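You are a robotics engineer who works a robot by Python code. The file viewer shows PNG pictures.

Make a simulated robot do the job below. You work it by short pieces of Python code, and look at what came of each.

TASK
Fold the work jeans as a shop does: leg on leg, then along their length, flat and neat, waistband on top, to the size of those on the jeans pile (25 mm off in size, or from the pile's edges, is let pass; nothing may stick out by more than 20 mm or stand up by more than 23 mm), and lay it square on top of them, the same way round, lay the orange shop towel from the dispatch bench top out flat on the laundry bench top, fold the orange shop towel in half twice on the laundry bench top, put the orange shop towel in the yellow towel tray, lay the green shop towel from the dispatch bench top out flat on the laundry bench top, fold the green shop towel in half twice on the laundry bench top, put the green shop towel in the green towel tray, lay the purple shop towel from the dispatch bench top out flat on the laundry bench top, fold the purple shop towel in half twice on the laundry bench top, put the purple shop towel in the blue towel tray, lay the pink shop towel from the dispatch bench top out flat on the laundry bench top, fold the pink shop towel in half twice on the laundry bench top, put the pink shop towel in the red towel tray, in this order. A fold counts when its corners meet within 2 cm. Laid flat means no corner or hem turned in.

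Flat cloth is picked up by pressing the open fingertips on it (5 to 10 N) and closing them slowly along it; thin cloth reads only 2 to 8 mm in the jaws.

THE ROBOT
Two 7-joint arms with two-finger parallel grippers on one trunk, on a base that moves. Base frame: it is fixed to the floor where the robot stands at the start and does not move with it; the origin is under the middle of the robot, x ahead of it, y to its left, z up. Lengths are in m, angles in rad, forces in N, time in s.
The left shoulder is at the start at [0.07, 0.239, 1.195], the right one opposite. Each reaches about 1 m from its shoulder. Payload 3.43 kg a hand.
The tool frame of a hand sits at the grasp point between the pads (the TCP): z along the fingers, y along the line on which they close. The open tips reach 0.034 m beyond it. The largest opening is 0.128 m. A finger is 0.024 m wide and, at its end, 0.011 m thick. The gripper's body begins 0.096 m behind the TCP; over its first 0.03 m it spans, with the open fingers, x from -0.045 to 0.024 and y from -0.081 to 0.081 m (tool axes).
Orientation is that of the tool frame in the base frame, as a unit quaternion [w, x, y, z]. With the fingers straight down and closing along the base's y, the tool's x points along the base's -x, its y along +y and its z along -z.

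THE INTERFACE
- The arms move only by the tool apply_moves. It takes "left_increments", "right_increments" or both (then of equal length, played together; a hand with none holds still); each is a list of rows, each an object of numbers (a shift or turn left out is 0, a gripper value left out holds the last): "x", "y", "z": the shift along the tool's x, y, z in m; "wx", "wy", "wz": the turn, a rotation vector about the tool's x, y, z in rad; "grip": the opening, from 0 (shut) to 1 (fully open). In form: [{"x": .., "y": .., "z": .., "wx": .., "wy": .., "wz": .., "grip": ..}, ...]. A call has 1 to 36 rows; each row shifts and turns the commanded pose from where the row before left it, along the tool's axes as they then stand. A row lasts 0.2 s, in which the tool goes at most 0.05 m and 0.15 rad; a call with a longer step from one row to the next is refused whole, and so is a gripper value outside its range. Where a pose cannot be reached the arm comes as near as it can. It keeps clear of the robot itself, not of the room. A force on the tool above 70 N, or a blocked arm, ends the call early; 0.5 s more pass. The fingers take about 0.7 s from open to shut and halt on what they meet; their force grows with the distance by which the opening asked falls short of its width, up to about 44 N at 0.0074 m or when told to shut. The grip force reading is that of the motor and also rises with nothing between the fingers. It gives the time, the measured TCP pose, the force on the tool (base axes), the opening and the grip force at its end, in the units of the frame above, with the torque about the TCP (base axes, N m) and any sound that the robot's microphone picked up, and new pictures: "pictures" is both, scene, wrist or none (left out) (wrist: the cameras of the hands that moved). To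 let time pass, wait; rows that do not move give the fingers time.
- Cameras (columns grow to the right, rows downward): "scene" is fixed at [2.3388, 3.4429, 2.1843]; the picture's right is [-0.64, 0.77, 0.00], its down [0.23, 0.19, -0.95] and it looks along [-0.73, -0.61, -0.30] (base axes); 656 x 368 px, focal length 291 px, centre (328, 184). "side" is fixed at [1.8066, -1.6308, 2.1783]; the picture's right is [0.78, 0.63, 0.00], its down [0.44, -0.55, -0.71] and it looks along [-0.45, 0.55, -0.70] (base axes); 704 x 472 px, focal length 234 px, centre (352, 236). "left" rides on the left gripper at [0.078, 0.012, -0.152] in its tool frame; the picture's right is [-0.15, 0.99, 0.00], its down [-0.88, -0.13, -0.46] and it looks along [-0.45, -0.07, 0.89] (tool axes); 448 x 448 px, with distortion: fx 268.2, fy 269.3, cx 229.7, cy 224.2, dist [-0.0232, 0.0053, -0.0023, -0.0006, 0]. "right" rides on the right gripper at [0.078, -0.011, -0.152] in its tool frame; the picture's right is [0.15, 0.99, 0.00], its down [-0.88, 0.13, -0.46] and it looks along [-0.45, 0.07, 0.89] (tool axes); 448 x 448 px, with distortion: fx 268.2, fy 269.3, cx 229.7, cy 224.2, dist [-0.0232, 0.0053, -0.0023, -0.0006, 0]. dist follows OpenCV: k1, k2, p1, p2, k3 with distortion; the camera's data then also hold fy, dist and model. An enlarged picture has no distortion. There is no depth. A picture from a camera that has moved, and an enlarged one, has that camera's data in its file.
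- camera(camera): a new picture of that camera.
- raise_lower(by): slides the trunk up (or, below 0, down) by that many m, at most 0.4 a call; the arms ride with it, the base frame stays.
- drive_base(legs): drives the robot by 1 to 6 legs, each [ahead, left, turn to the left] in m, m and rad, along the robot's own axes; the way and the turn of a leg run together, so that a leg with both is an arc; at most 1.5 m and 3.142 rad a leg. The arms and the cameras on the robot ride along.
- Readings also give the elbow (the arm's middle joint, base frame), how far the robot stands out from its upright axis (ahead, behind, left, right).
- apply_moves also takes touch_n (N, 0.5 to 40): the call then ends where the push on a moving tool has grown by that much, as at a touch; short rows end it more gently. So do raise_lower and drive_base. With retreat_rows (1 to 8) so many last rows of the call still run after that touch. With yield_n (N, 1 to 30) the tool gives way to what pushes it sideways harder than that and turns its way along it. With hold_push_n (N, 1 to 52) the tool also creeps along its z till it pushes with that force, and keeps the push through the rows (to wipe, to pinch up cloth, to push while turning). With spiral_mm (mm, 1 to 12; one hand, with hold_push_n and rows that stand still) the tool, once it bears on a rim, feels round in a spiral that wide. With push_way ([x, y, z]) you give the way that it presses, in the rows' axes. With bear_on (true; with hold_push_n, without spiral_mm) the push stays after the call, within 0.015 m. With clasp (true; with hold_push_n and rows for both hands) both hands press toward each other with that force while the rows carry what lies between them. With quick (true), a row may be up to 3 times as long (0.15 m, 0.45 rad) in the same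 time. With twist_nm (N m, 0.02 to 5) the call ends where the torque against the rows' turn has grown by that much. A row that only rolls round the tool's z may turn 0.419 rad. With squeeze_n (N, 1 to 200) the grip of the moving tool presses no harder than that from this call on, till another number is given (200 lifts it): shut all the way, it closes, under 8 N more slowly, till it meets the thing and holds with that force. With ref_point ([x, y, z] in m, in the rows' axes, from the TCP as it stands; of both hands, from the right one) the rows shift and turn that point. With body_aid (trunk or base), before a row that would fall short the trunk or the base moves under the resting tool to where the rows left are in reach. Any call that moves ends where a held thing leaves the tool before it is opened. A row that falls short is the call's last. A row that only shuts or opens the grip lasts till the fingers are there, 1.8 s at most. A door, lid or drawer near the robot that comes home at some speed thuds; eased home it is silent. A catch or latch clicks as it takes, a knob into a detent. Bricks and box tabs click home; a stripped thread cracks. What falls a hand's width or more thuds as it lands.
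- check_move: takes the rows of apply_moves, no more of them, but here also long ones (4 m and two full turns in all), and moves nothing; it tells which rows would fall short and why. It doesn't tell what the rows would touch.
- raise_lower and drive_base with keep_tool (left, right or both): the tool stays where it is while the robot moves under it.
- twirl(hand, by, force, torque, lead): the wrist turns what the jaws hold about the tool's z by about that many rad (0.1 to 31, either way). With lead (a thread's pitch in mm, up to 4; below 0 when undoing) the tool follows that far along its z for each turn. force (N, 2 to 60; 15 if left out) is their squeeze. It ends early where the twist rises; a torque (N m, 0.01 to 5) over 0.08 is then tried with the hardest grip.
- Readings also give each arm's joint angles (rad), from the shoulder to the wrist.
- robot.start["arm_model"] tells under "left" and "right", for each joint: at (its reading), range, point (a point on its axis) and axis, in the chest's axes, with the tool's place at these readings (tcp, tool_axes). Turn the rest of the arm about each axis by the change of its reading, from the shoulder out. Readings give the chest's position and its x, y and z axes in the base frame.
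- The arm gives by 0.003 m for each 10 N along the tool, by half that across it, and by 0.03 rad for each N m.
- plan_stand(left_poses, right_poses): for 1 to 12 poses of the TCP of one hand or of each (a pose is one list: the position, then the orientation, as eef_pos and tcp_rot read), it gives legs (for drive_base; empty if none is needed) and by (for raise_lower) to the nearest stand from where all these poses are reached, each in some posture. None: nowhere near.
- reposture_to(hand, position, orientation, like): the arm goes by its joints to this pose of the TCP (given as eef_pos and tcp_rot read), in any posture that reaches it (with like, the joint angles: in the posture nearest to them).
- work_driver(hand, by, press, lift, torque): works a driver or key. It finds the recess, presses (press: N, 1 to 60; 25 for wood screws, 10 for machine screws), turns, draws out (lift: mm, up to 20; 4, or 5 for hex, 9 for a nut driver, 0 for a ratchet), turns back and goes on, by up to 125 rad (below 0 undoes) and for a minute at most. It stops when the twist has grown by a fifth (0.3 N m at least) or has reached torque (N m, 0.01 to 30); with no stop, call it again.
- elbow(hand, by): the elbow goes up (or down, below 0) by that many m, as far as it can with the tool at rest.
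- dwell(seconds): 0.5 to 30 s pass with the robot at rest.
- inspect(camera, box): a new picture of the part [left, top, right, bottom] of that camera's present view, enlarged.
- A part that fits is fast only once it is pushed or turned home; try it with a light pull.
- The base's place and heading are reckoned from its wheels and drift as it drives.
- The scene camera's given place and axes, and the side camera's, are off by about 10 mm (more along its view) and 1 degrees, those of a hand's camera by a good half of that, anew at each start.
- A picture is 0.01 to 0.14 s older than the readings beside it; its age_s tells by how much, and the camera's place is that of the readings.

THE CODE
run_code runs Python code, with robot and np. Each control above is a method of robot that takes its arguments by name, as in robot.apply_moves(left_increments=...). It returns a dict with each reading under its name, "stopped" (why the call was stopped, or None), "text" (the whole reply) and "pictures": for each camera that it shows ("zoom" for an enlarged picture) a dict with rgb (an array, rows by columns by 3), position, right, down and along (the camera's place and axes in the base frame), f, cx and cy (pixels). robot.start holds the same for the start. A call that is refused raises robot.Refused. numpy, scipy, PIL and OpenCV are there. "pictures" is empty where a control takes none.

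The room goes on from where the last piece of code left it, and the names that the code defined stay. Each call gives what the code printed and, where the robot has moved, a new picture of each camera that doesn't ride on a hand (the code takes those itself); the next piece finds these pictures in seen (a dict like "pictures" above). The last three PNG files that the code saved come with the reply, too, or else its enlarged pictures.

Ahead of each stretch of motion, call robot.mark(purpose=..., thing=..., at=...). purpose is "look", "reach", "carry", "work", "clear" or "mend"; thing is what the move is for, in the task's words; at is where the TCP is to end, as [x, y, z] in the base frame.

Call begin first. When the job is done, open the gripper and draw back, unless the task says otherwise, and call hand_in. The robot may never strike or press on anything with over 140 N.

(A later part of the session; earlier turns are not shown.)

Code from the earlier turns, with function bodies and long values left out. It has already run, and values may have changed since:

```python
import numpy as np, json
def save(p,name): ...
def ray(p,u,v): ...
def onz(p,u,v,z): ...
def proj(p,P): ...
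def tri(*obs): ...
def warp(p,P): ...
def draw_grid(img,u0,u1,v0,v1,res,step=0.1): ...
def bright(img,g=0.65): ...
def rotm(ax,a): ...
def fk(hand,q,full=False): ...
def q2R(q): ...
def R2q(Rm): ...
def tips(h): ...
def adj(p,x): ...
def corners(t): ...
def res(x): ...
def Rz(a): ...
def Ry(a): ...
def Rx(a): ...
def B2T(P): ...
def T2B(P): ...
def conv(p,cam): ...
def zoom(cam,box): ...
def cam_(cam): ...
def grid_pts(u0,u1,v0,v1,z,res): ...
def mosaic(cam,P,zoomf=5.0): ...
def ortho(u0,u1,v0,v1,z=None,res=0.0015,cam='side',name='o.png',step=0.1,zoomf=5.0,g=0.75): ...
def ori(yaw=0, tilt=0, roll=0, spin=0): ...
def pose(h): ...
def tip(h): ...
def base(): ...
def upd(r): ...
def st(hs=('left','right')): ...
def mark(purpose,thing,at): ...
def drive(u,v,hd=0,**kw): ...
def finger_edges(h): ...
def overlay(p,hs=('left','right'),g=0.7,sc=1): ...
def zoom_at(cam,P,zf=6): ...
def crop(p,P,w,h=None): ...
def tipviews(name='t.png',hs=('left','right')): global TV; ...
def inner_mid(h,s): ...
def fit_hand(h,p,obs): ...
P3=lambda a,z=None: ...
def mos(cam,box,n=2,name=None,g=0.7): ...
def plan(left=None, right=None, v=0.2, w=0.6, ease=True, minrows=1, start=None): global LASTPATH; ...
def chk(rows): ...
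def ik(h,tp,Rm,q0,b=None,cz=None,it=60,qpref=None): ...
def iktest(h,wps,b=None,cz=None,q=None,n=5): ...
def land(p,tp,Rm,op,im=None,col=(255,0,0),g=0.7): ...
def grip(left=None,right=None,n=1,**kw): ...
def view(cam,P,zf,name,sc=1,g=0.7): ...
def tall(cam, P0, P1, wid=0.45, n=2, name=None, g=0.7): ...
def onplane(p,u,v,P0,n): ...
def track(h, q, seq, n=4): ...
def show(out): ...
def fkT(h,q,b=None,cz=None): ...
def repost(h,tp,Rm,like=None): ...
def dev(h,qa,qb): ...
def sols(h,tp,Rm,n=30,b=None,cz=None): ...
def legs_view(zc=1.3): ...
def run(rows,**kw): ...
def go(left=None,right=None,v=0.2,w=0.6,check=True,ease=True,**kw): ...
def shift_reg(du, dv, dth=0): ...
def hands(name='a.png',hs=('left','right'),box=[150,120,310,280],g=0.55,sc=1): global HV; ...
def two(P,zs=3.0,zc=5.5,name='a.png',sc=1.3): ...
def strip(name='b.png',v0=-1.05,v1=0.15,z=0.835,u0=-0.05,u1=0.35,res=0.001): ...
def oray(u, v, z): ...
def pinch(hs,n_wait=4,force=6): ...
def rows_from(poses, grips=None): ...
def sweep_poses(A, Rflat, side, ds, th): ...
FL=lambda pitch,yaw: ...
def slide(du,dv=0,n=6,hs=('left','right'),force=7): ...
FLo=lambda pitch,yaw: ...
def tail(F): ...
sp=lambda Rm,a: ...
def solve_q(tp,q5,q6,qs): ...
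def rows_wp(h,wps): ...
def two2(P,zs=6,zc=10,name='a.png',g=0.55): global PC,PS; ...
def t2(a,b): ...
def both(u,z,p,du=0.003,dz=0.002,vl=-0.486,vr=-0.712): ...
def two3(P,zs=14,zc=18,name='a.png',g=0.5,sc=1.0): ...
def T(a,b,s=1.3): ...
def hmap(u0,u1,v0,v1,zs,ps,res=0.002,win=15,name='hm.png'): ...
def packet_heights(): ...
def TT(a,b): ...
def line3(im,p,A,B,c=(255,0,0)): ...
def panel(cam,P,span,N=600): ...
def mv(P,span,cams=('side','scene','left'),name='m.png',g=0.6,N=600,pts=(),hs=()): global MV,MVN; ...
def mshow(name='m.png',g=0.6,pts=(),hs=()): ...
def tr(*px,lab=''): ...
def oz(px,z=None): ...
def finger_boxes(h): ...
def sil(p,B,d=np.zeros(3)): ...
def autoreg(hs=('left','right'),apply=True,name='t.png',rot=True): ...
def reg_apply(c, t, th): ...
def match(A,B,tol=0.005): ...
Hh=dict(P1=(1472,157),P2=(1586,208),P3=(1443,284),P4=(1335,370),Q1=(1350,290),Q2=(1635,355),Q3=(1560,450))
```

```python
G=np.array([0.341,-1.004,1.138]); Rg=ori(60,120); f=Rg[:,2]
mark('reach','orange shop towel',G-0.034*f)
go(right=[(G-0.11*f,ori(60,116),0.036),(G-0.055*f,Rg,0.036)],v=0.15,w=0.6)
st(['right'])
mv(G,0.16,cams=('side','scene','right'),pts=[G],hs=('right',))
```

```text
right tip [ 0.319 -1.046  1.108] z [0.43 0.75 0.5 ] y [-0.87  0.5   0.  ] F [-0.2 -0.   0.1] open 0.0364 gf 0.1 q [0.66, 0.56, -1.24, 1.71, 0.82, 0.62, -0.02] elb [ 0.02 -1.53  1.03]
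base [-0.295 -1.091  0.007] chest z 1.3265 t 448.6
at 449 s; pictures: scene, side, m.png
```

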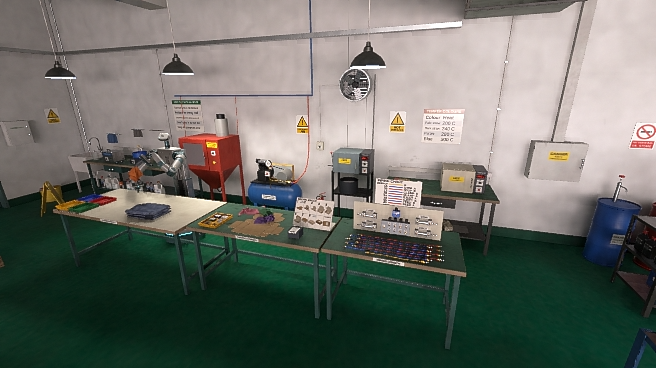

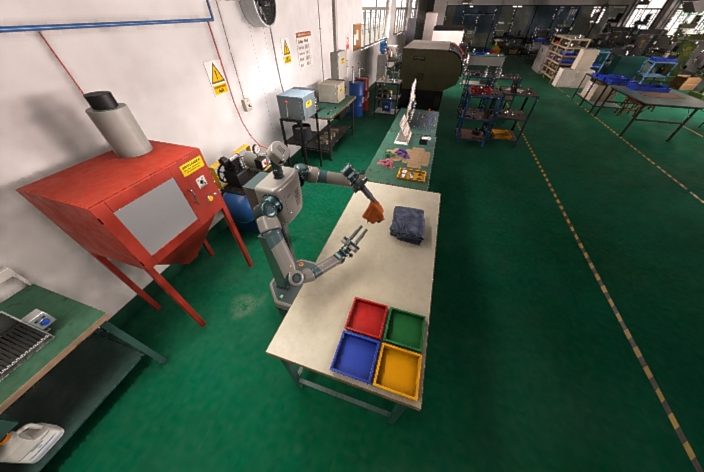

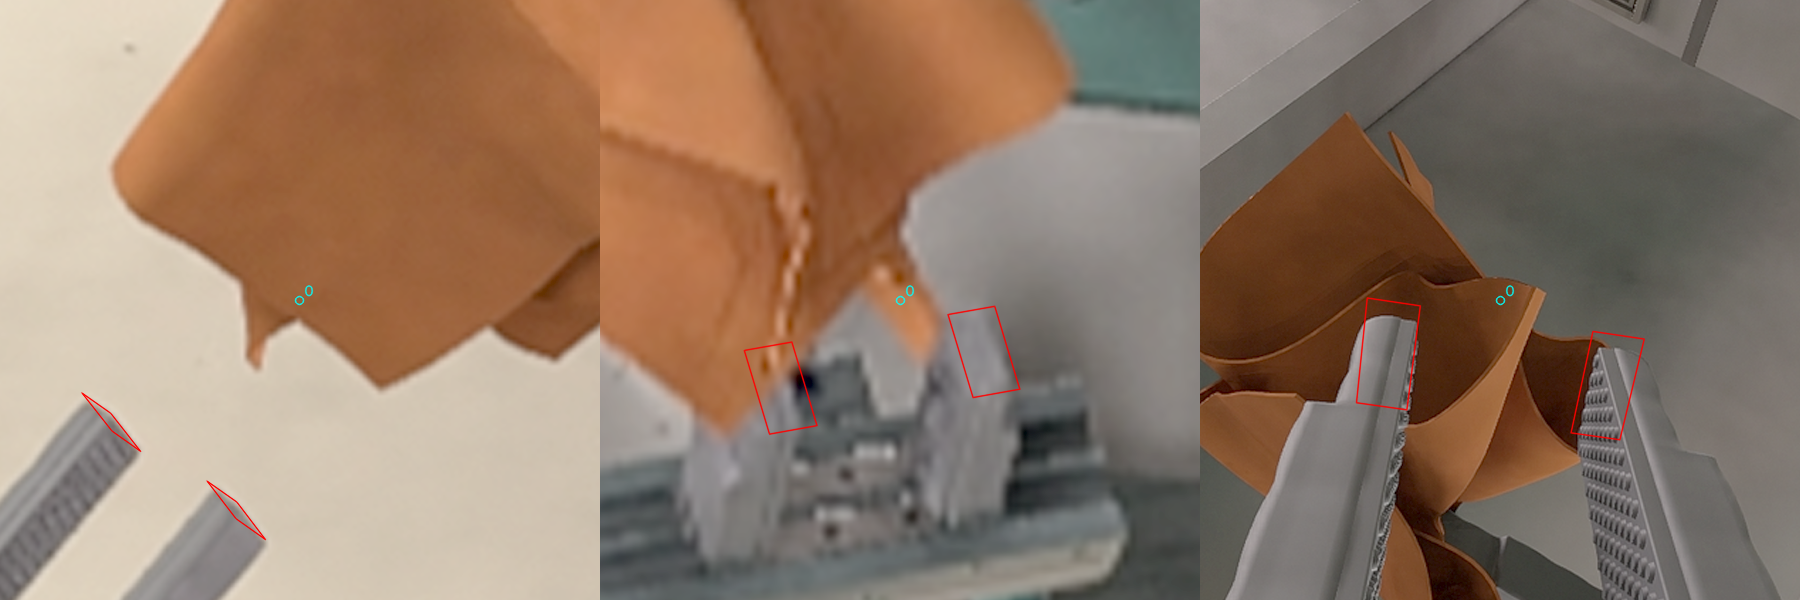

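```python
P2=tr((257,372),(922,365),(1540,290),lab='corner')
Rg=ori(72,120); f=Rg[:,2]; G=P2+np.array([0.006,0,0.022])+0.012*np.array([f[0],f[1],0])/np.hypot(f[0],f[1])
go(right=[(G-0.025*f+[0,0,-0.012],ori(70,120),0.04),(G,Rg,0.04)],v=0.08,w=0.5)
mv(G,0.16,cams=('side','scene','right'),pts=[G],hs=('right',),name='m0.png')
grip(right=0); st()
mv(G,0.16,cams=('side','scene','right'),pts=[G])
```

```text
corner [ 0.331 -1.012  1.117] [0.0017, 0.0018, 0.0032]
left tip [ 0.369 -1.002  1.299] z [ 0.79 -0.32 -0.53] y [ 0.49 -0.2   0.85] F [-0.5 -0.2 -0.2] open 0.0025 gf 43.9 q [1.21, 0.48, -0.7, 2.23, 0.77, -1.74, -0.77] elb [ 0.14 -0.67  1.21]
right tip [ 0.34  -1.     1.139] z [0.27 0.82 0.5 ] y [-0.95  0.31 -0.  ] F [ 0.2  0.3 -0.7] open 0.0023 gf 43.9 q [0.88, 0.49, -1.39, 1.56, 0.72, 0.71, 0.28] elb [ 0.08 -1.5   1.08]
base [-0.295 -1.091  0.007] chest z 1.3265 t 450.8
at 451 s; pictures: scene, side, m0.png, m.png
```

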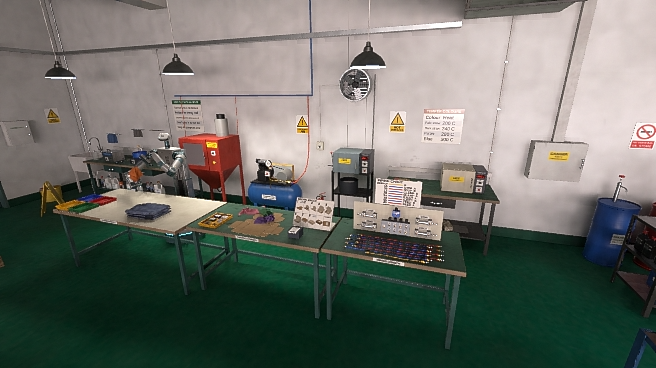

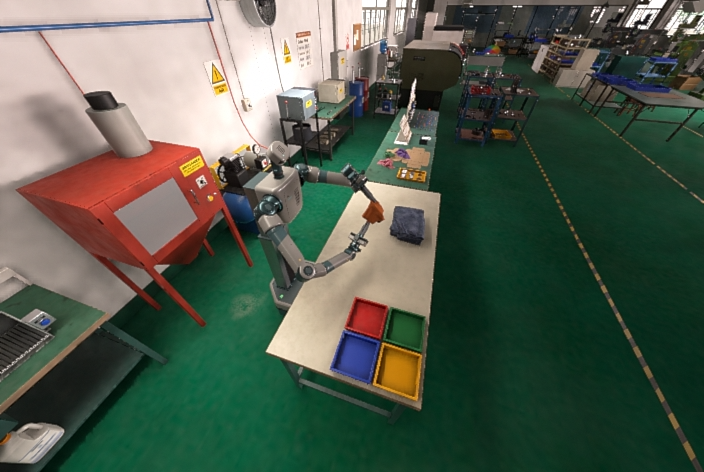

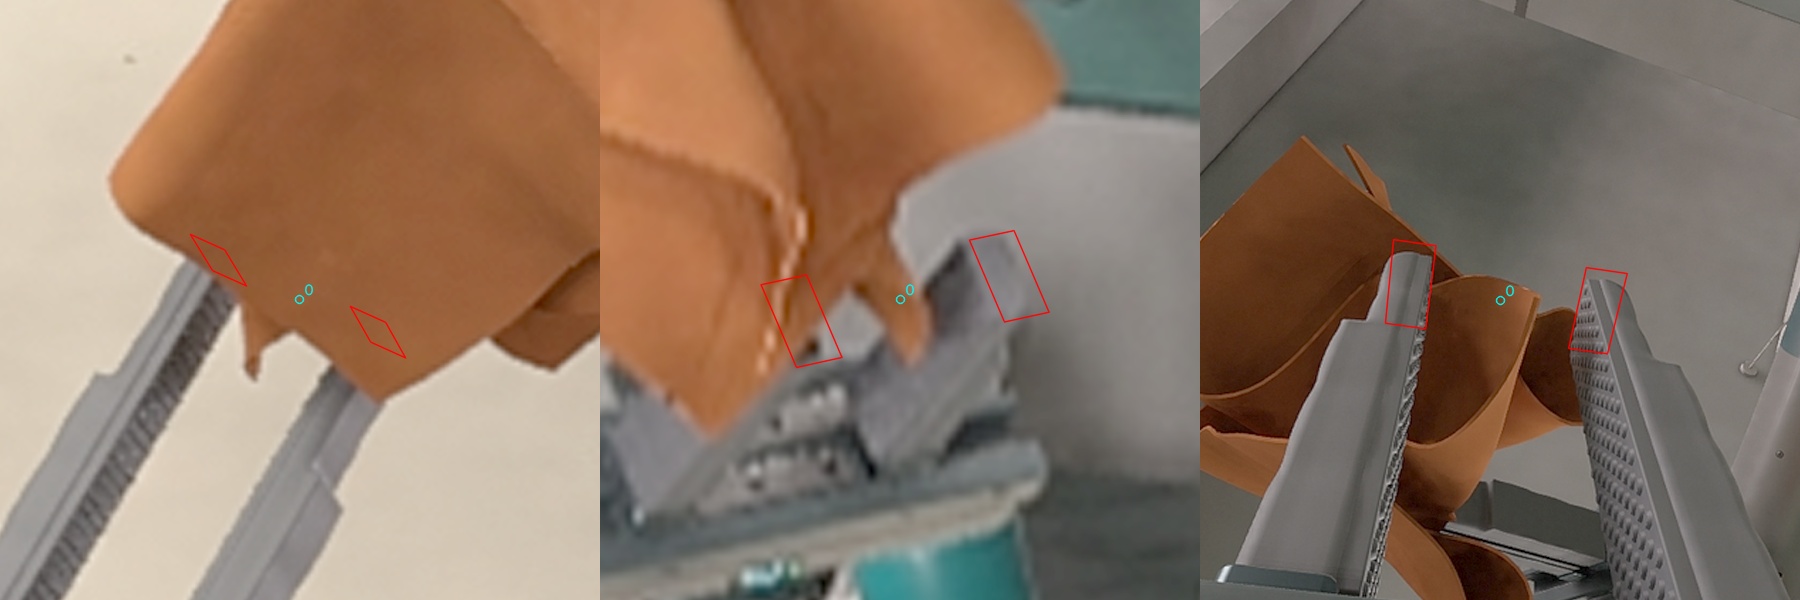

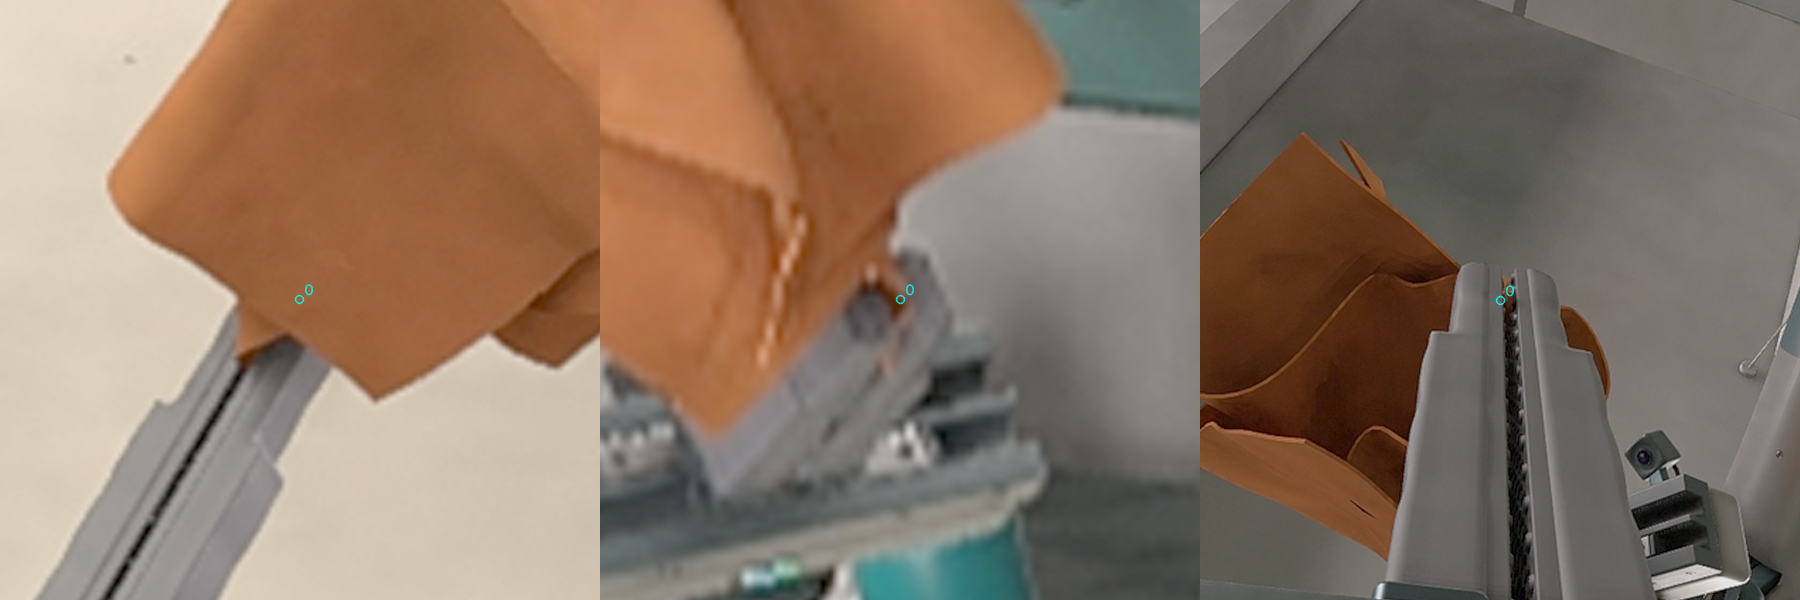

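```python
mark('work','orange shop towel',(0.335,-1.14,1.27))
go(right=[((0.34,-1.065,1.165),ori(74,90),None),((0.335,-1.12,1.235),ori(76,50),None)],left=[((0.365,-0.975,1.265),FLo(28,-25),None),((0.355,-0.975,1.185),FLo(22,-30),None)],v=0.15,w=0.7)
mv((0.34,-1.05,1.13),0.4,cams=('side','scene'),name='m0.png')
rows=plan(left=[((0.355,-0.972,1.18),FLo(22,-30),0.03),((0.29,-0.90,1.14),ori(-45,75,0,-55),0.04),((0.24,-0.90,1.04),ori(-55,92),0.04)],right=[(None,None,None),((0.335,-1.13,1.25),ori(78,40),None),((0.335,-1.13,1.255),ori(80,35),None)],v=0.2,w=0.7)
print(chk(rows)['text'])
```

```text
every row is in reach
at 455 s; pictures: scene, side, m0.png
```

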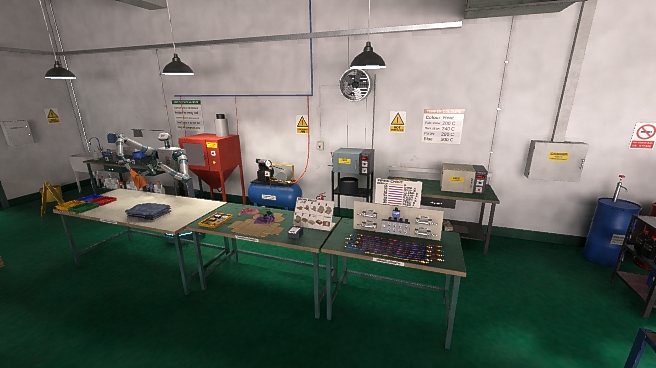

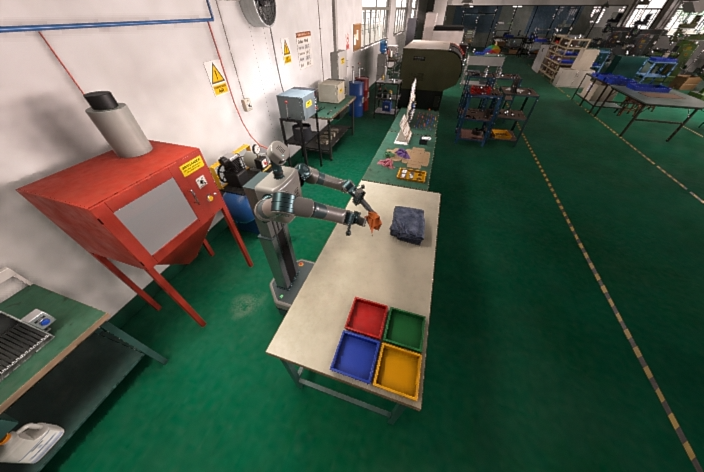

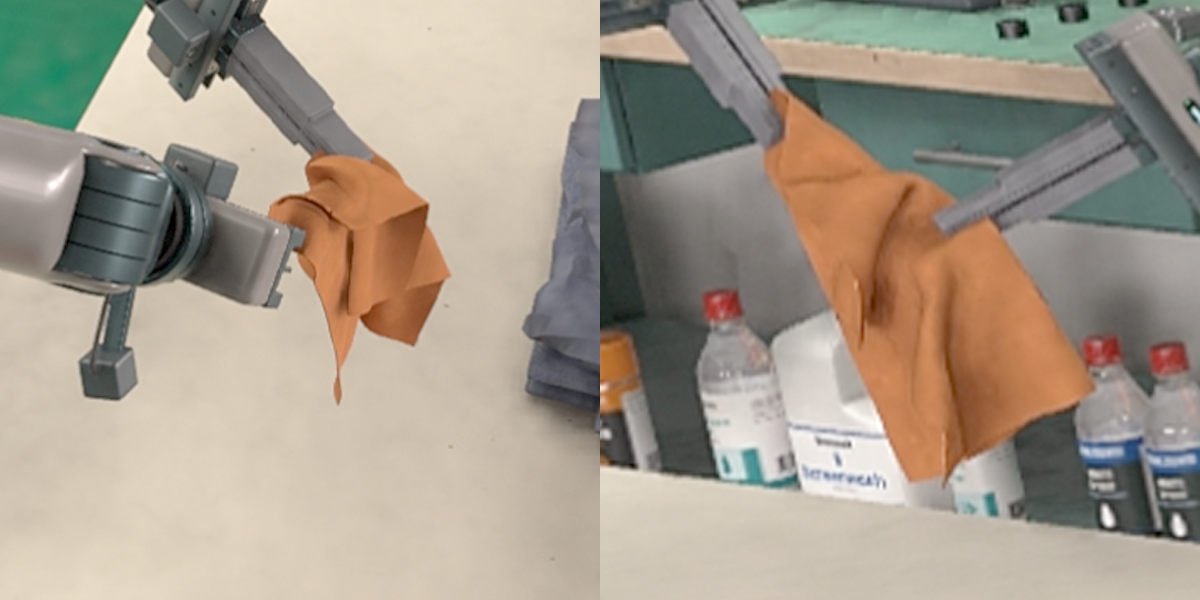

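```python
mark('reach','orange shop towel',(0.3,-1.0,1.04))
run(rows); st()
mv((0.33,-1.1,1.06),0.5,cams=('side','scene','left'))
```

```text
left tip [ 0.238 -0.901  1.042] z [ 0.57 -0.82  0.04] y [ 0.82  0.57 -0.01] F [-0.6  0.8  0.2] open 0.0401 gf 0.0 q [-0.1, 0.35, 0.2, 2.05, 1.74, -1.01, -1.1] elb [-0.24 -0.7   0.92]
right tip [ 0.331 -1.129  1.255] z [ 0.09  0.56 -0.82] y [-0.99  0.17  0.01] F [-0.6  0.4  0.2] open 0.0023 gf 43.7 q [2.32, 0.5, -2.3, 1.72, -0.5, 0.74, 2.36] elb [ 0.08 -1.51  1.57]
base [-0.295 -1.091  0.007] chest z 1.3264 t 461.2
at 462 s; pictures: scene, side, m.png
```

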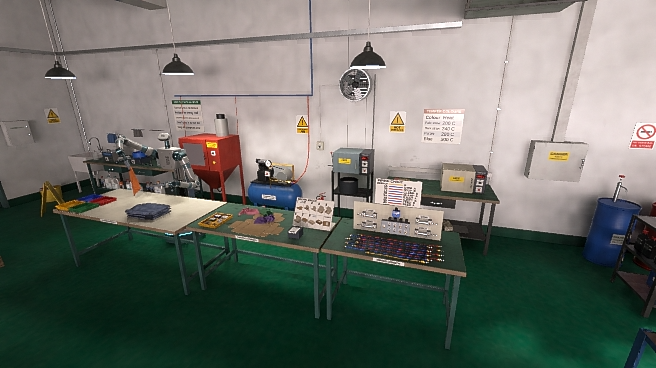

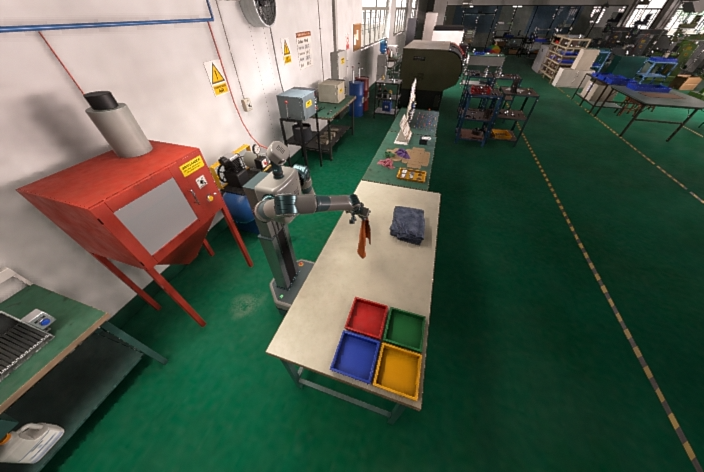

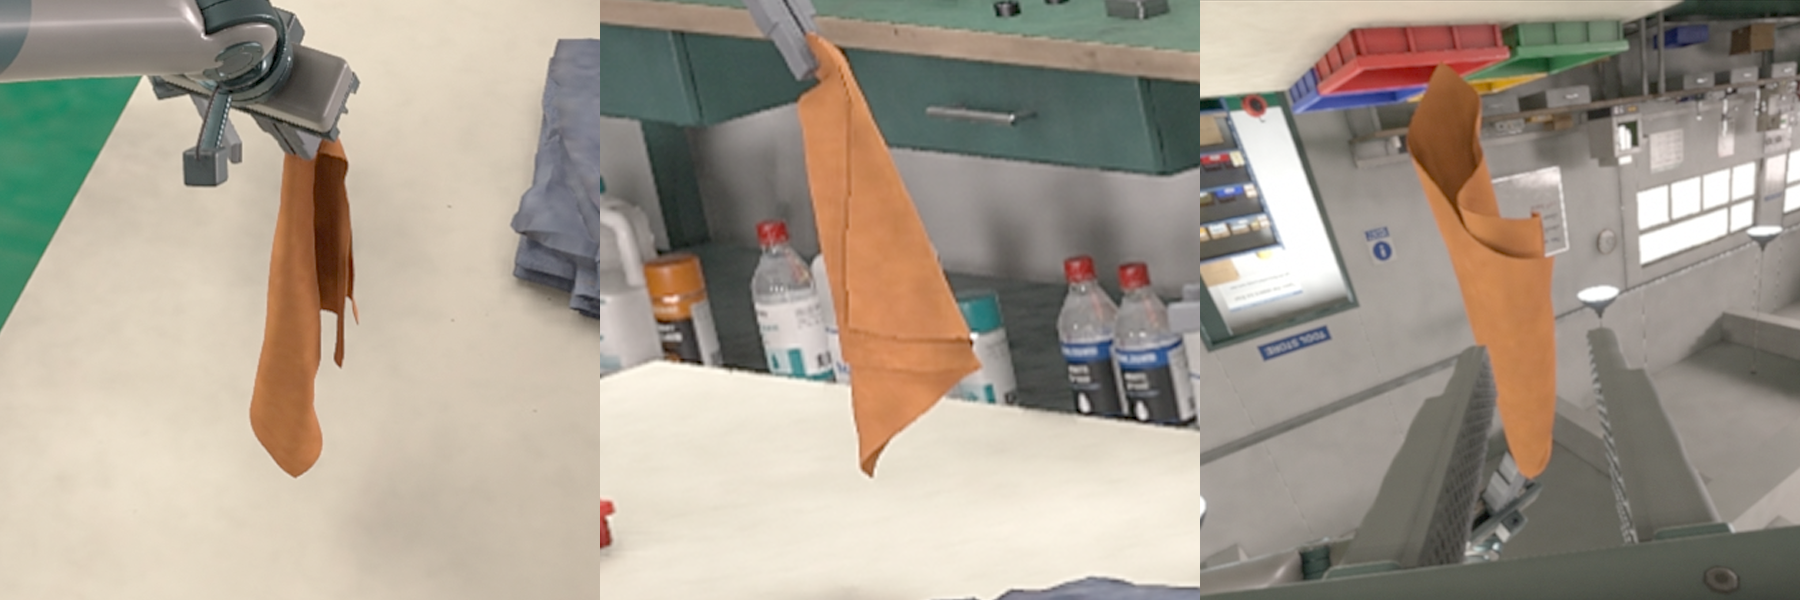

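```python
mark('work','orange shop towel',(0.33,-1.13,1.29))
for W in ([((0.33,-1.13,1.255),ori(90,-12),None)],[((0.33,-1.13,1.255),ori(90,0),None),((0.33,-1.13,1.255),ori(90,0,0,-100),None),((0.33,-1.13,1.255),ori(90,0,0,-200),None)],
          [((0.33,-1.2,1.15),ori(90,0),None),((0.36,-1.25,1.1),FL(60,0),None),((0.15,-1.25,0.84),FL(45,0),None)],[((0.33,-1.2,1.15),ori(90,0),None),((0.36,-1.25,1.1),FL(60,20),None),((0.15,-1.25,0.84),FL(45,20),None)]):
    print(chk(plan(right=W))['text'][:250])
go(right=[((0.33,-1.15,1.255),ori(88,-10),None)],v=0.15,w=0.6)
st(['right'])
mv((0.33,-1.12,1.06),0.5,cams=('side','scene','left'))
```

```text
every row is in reach
every row is in reach
right hand would fall short: row 21, 22, 23, 24 (row 21: joint 5, 7 at its end (1 is at the shoulder); short by 0.022 m and 0.017 rad; another posture of the arm reaches the last pose; with body_aid the robot looks for a place from which the rows are
right hand would fall short: row 23, 24, 25 (row 23: joint 5 at its end (1 is at the shoulder); short by 0.022 m and 0.017 rad; another posture of the arm reaches the last pose; with body_aid the robot looks for a place from which the rows are in rea
right tip [ 0.331 -1.149  1.255] z [-0.   -0.17 -0.98] y [-1.    0.04 -0.  ] F [-0.1 -0.4 -0.4] open 0.0023 gf 44.2 q [2.33, 0.09, -2.3, 1.4, -0.78, 1.38, 2.51] elb [ 0.1  -1.34  1.61]
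base [-0.295 -1.091  0.007] chest z 1.3262 t 465.2
at 466 s; pictures: scene, side, m.png
```

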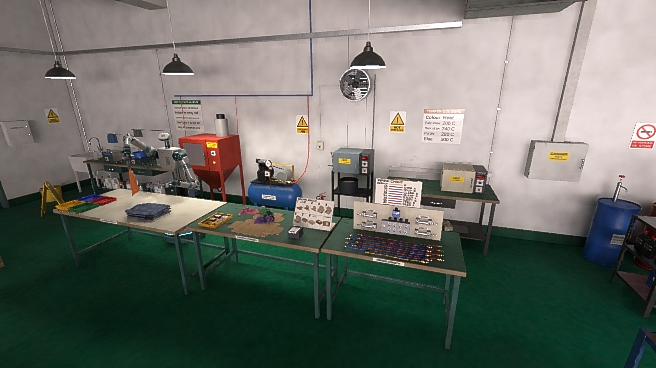

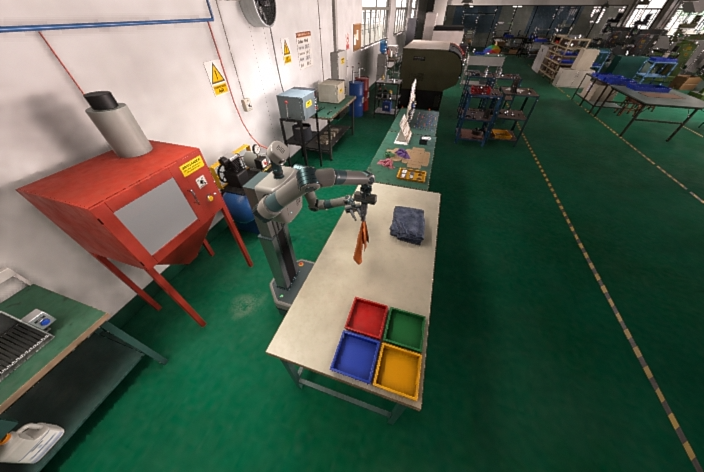

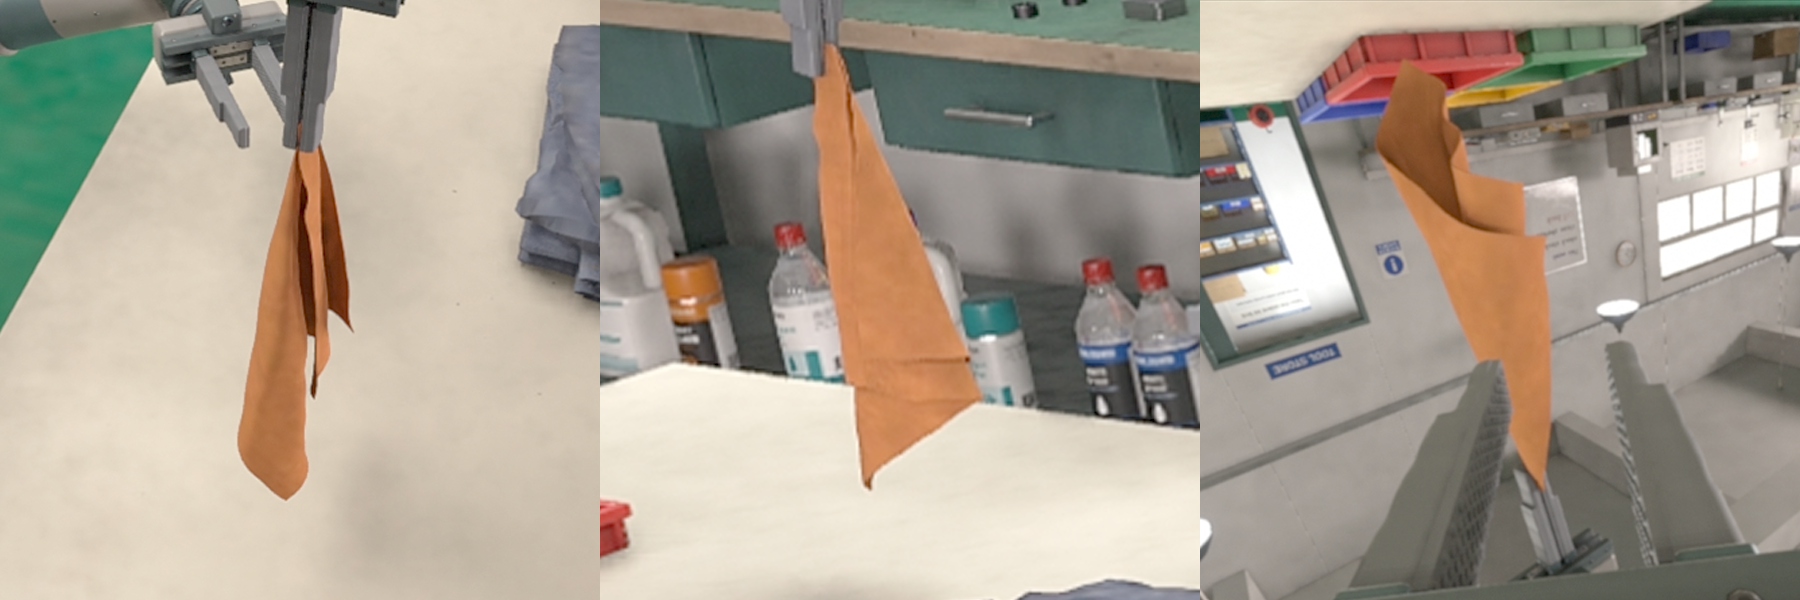

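```python
C=tr((353,332),(858,358),lab='outer corner'); Fo=tr((328,313),(970,358),lab='fold end'); Ci=tr((313,398),(858,385),lab='inner'); Lo=tr((287,499),(868,490),(1403,60),lab='lowest')
print(np.linalg.norm(C-tip('right')),np.linalg.norm(Ci-tip('right')),np.linalg.norm(Lo-tip('right')))
for W in ([((0.33,-1.22,1.15),ori(90,0),None),((0.38,-1.25,1.1),FL(70,0),None),((0.15,-1.25,0.84),FL(65,0),None)],
          [((0.33,-1.22,1.15),ori(90,0),None),((0.38,-1.25,1.1),FL(70,0),None),((0.15,-1.25,0.84),FL(55,0),None)],
          [((0.33,-1.22,1.15),ori(90,20),None),((0.38,-1.25,1.1),FL(70,0)@Ry(np.radians(-25)),None),((0.15,-1.25,0.84),FL(55,0)@Ry(np.radians(-25)),None)],
          [((0.33,-1.22,1.15),ori(90,20),None),((0.38,-1.25,1.1),FL(60,0)@Ry(np.radians(-30)),None),((0.15,-1.25,0.84),FL(45,0)@Ry(np.radians(-30)),None)]):
    print(np.round(W[-1][1][:,2],2),chk(plan(right=W))['text'][:200])
```

```text
outer corner [ 0.378 -1.114  1.027] [0.003, 0.003]
fold end [ 0.334 -1.066  1.007] [0.0119, 0.0119]
inner [ 0.354 -1.159  0.988] [0.0007, 0.0007]
lowest [ 0.337 -1.196  0.886] [0.0087, 0.0019, 0.0097]
0.2357451503312458 0.2682776234640083 0.372388462856551
[ 0.42 -0.   -0.91] every row is in reach
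[ 0.57 -0.   -0.82] right hand would fall short: row 20, 21 (row 20: joint 5, 7 at its end (1 is at the shoulder); short by 0.038 m and 0.017 rad; another posture of the arm reaches the last pose; with body_aid the robot
[ 0.52  0.42 -0.74] right hand would fall short: row 22 (row 22: joint 5, 7 at its end (1 is at the shoulder); short by 0.012 m and 0.017 rad; another posture of the arm reaches the last pose; with body_aid the robot loo
[ 0.61  0.5  -0.61] every row is in reach
at 466 s; pictures: scene, side
```

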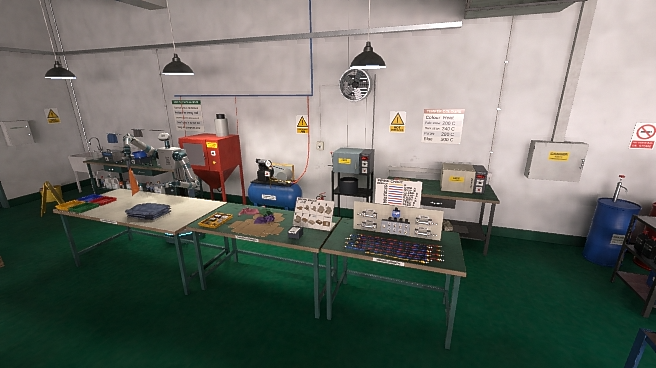

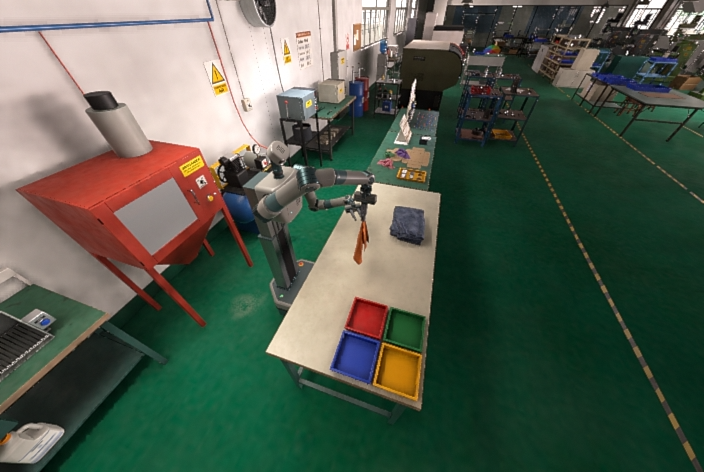

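```python
mark('work','orange shop towel',(0.36,-1.06,1.3))
go(right=[((0.34,-1.12,1.26),ori(88,-5,0,-60),None),((0.35,-1.09,1.265),ori(88,0,0,-125),None),((0.36,-1.06,1.27),ori(88,0,0,-190),None)],v=0.15,w=0.75)
st(['right'])
mv((0.33,-1.08,1.03),0.3,cams=('side','scene','left'))
```

```text
right tip [ 0.36  -1.062  1.268] z [-0. -0. -1.] y [ 0.99  0.14 -0.  ] F [ 0.5  0.1 -0.7] open 0.0023 gf 43.9 q [1.98, 0.11, -1.67, 1.17, -1.18, 1.68, -0.64] elb [ 0.17 -1.34  1.49]
base [-0.295 -1.091  0.007] chest z 1.3262 t 471.2
at 472 s; pictures: scene, side, m.png
```

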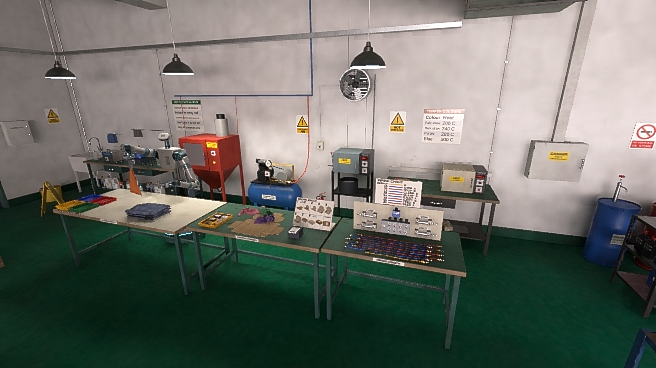

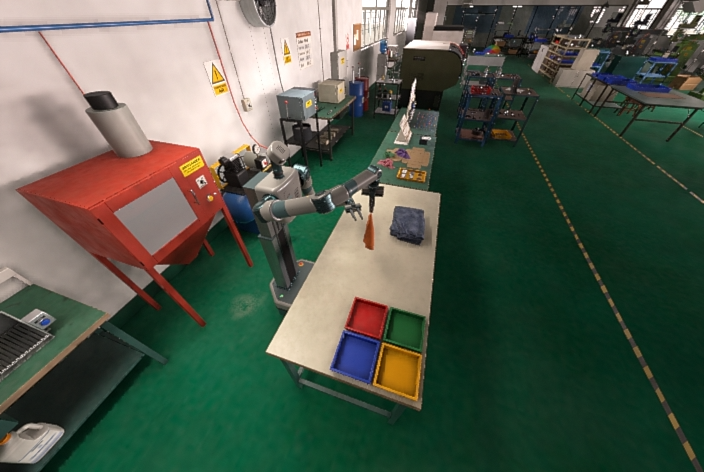

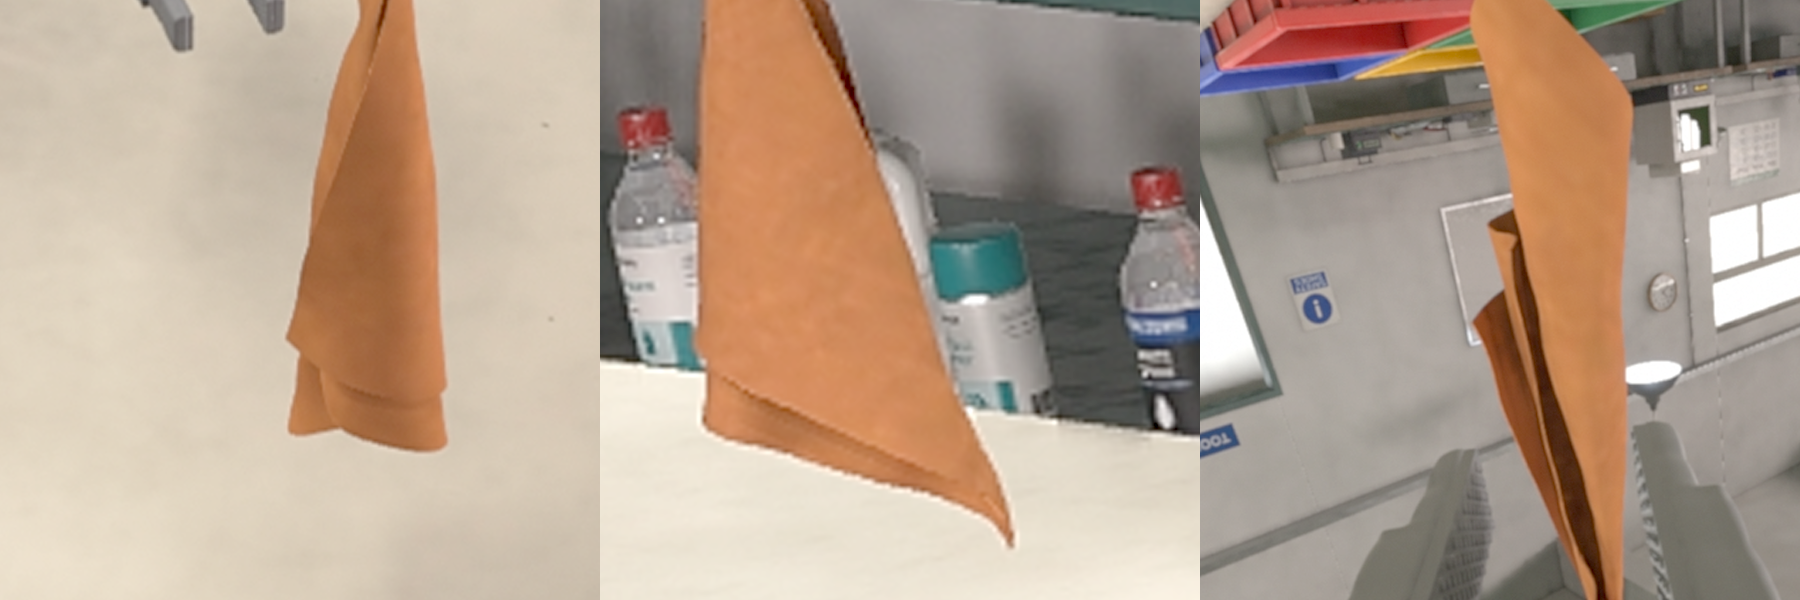

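```python
C=tr((287,338),(1473,318),lab='outer corner'); Fo=tr((445,388),(699,350),lab='fold end'); print(np.degrees(np.arctan2(*(Fo-C)[[1,0]])))
Rg=ori(-55,105); f=Rg[:,2]; G=C+0.022*np.array([f[0],f[1],0])+np.array([0.002,0.002,0.016])
mark('reach','orange shop towel',G-0.034*f)
go(left=[(G-0.13*f+[-0.01,-0.005,0.015],ori(-55,100),0.03),(G-0.07*f,Rg,0.028)],v=0.15,w=0.6)
st(['left'])
mv(G,0.16,cams=('side','scene','left'),pts=[G,C],hs=('left',))
```

```text
outer corner [ 0.334 -1.121  1.044] [0.0007, 0.0007]
fold end [ 0.413 -1.113  1.027] [0.0005, 0.0005]
5.635974693255336
left tip [ 0.309 -1.084  1.045] z [ 0.55 -0.79  0.26] y [ 0.82  0.57 -0.  ] F [0.8 0.2 1.1] open 0.029 gf 0.0 q [0.05, -0.0, -0.05, 1.84, 1.66, -0.88, -1.38] elb [-0.18 -0.85  0.9 ]
base [-0.295 -1.091  0.007] chest z 1.3265 t 474.3
at 475 s; pictures: scene, side, m.png
```

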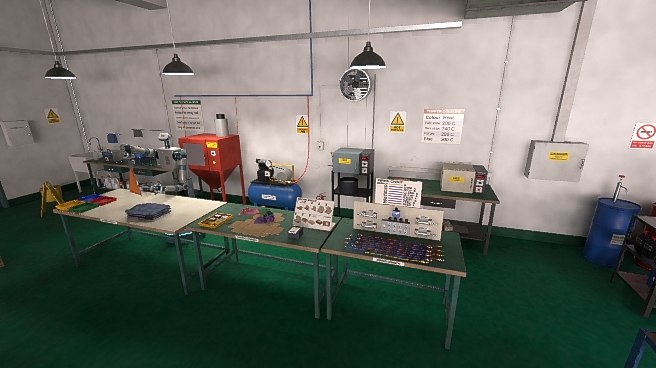

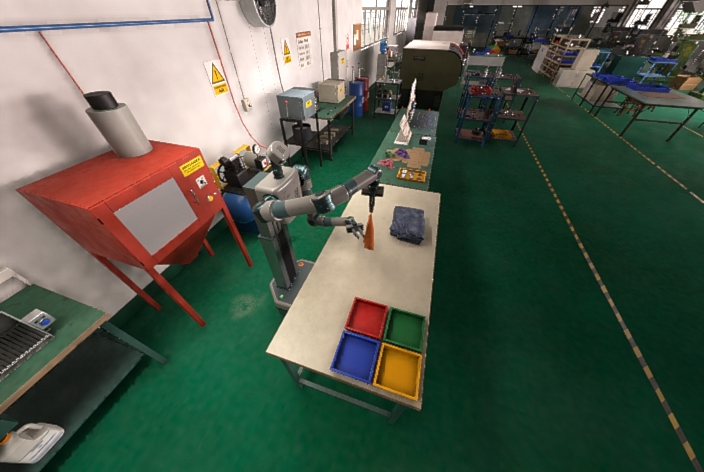

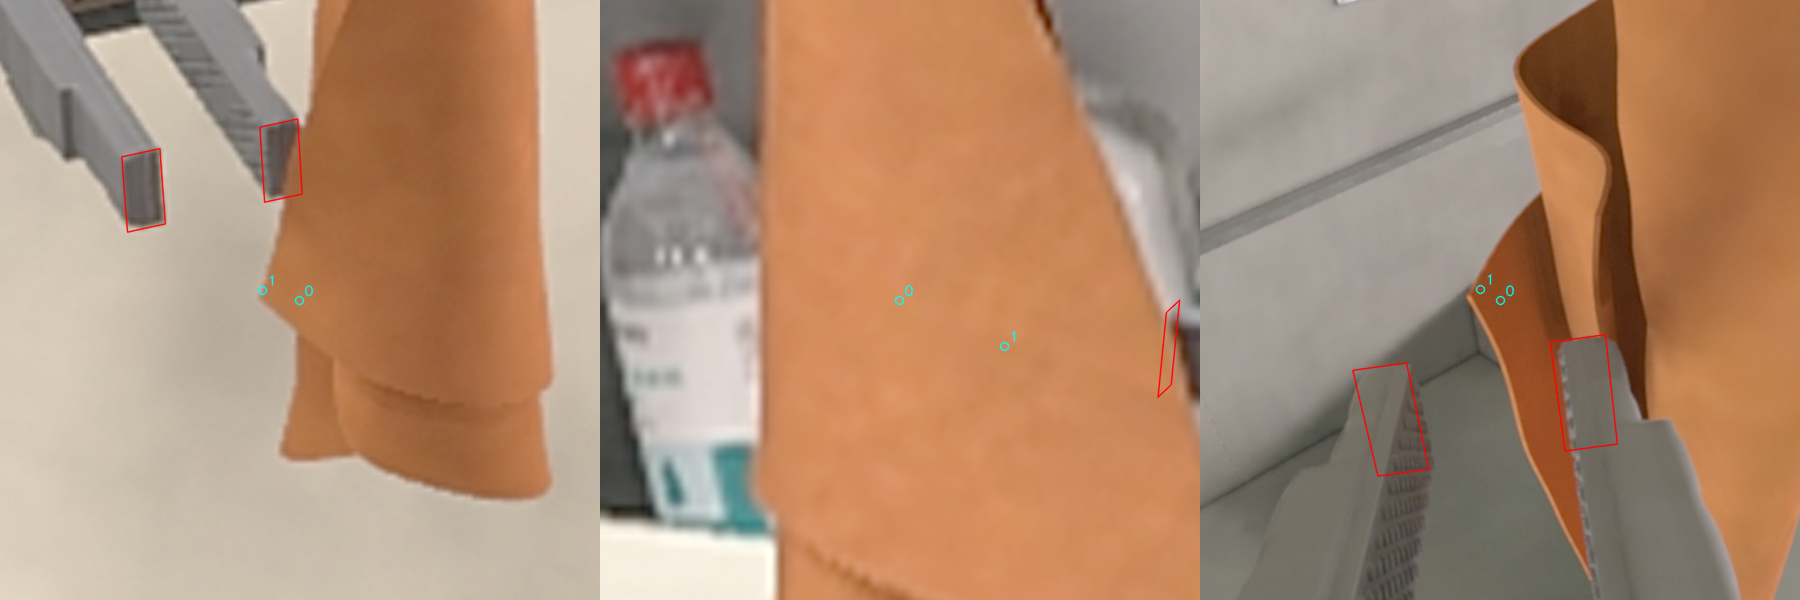

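```python
C=tr((258,297),(1468,297),lab='corner'); H1=tr((335,357),(1510,230),lab='hem?')
Rg=ori(-36,105); f=Rg[:,2]; fh=np.array([f[0],f[1],0])/np.hypot(f[0],f[1]); G=C+0.023*fh+np.array([0.002,0.001,0.016])
go(left=[(G-0.04*f,ori(-40,105),0.02),(G,Rg,0.02)],v=0.06,w=0.5)
mv(G,0.16,cams=('side','left'),pts=[G,C],hs=('left',),name='m0.png')
grip(left=0); st(['left'])
mv(G,0.16,cams=('side','left'),pts=[G,C])
```

```text
corner [ 0.335 -1.129  1.049] [0.0001, 0.0001]
hem? [ 0.359 -1.142  1.046] [0.0009, 0.0009]
left tip [ 0.355 -1.141  1.062] z [ 0.78 -0.57  0.26] y [ 0.59  0.81 -0.  ] F [-1.2 -0.6  0.5] open 0.0018 gf 43.8 q [0.05, -0.13, -0.26, 1.86, 1.27, -0.4, -1.26] elb [-0.18 -0.91  0.91]
base [-0.295 -1.091  0.007] chest z 1.3271 t 479.3
at 480 s; pictures: scene, side, m0.png, m.png
```

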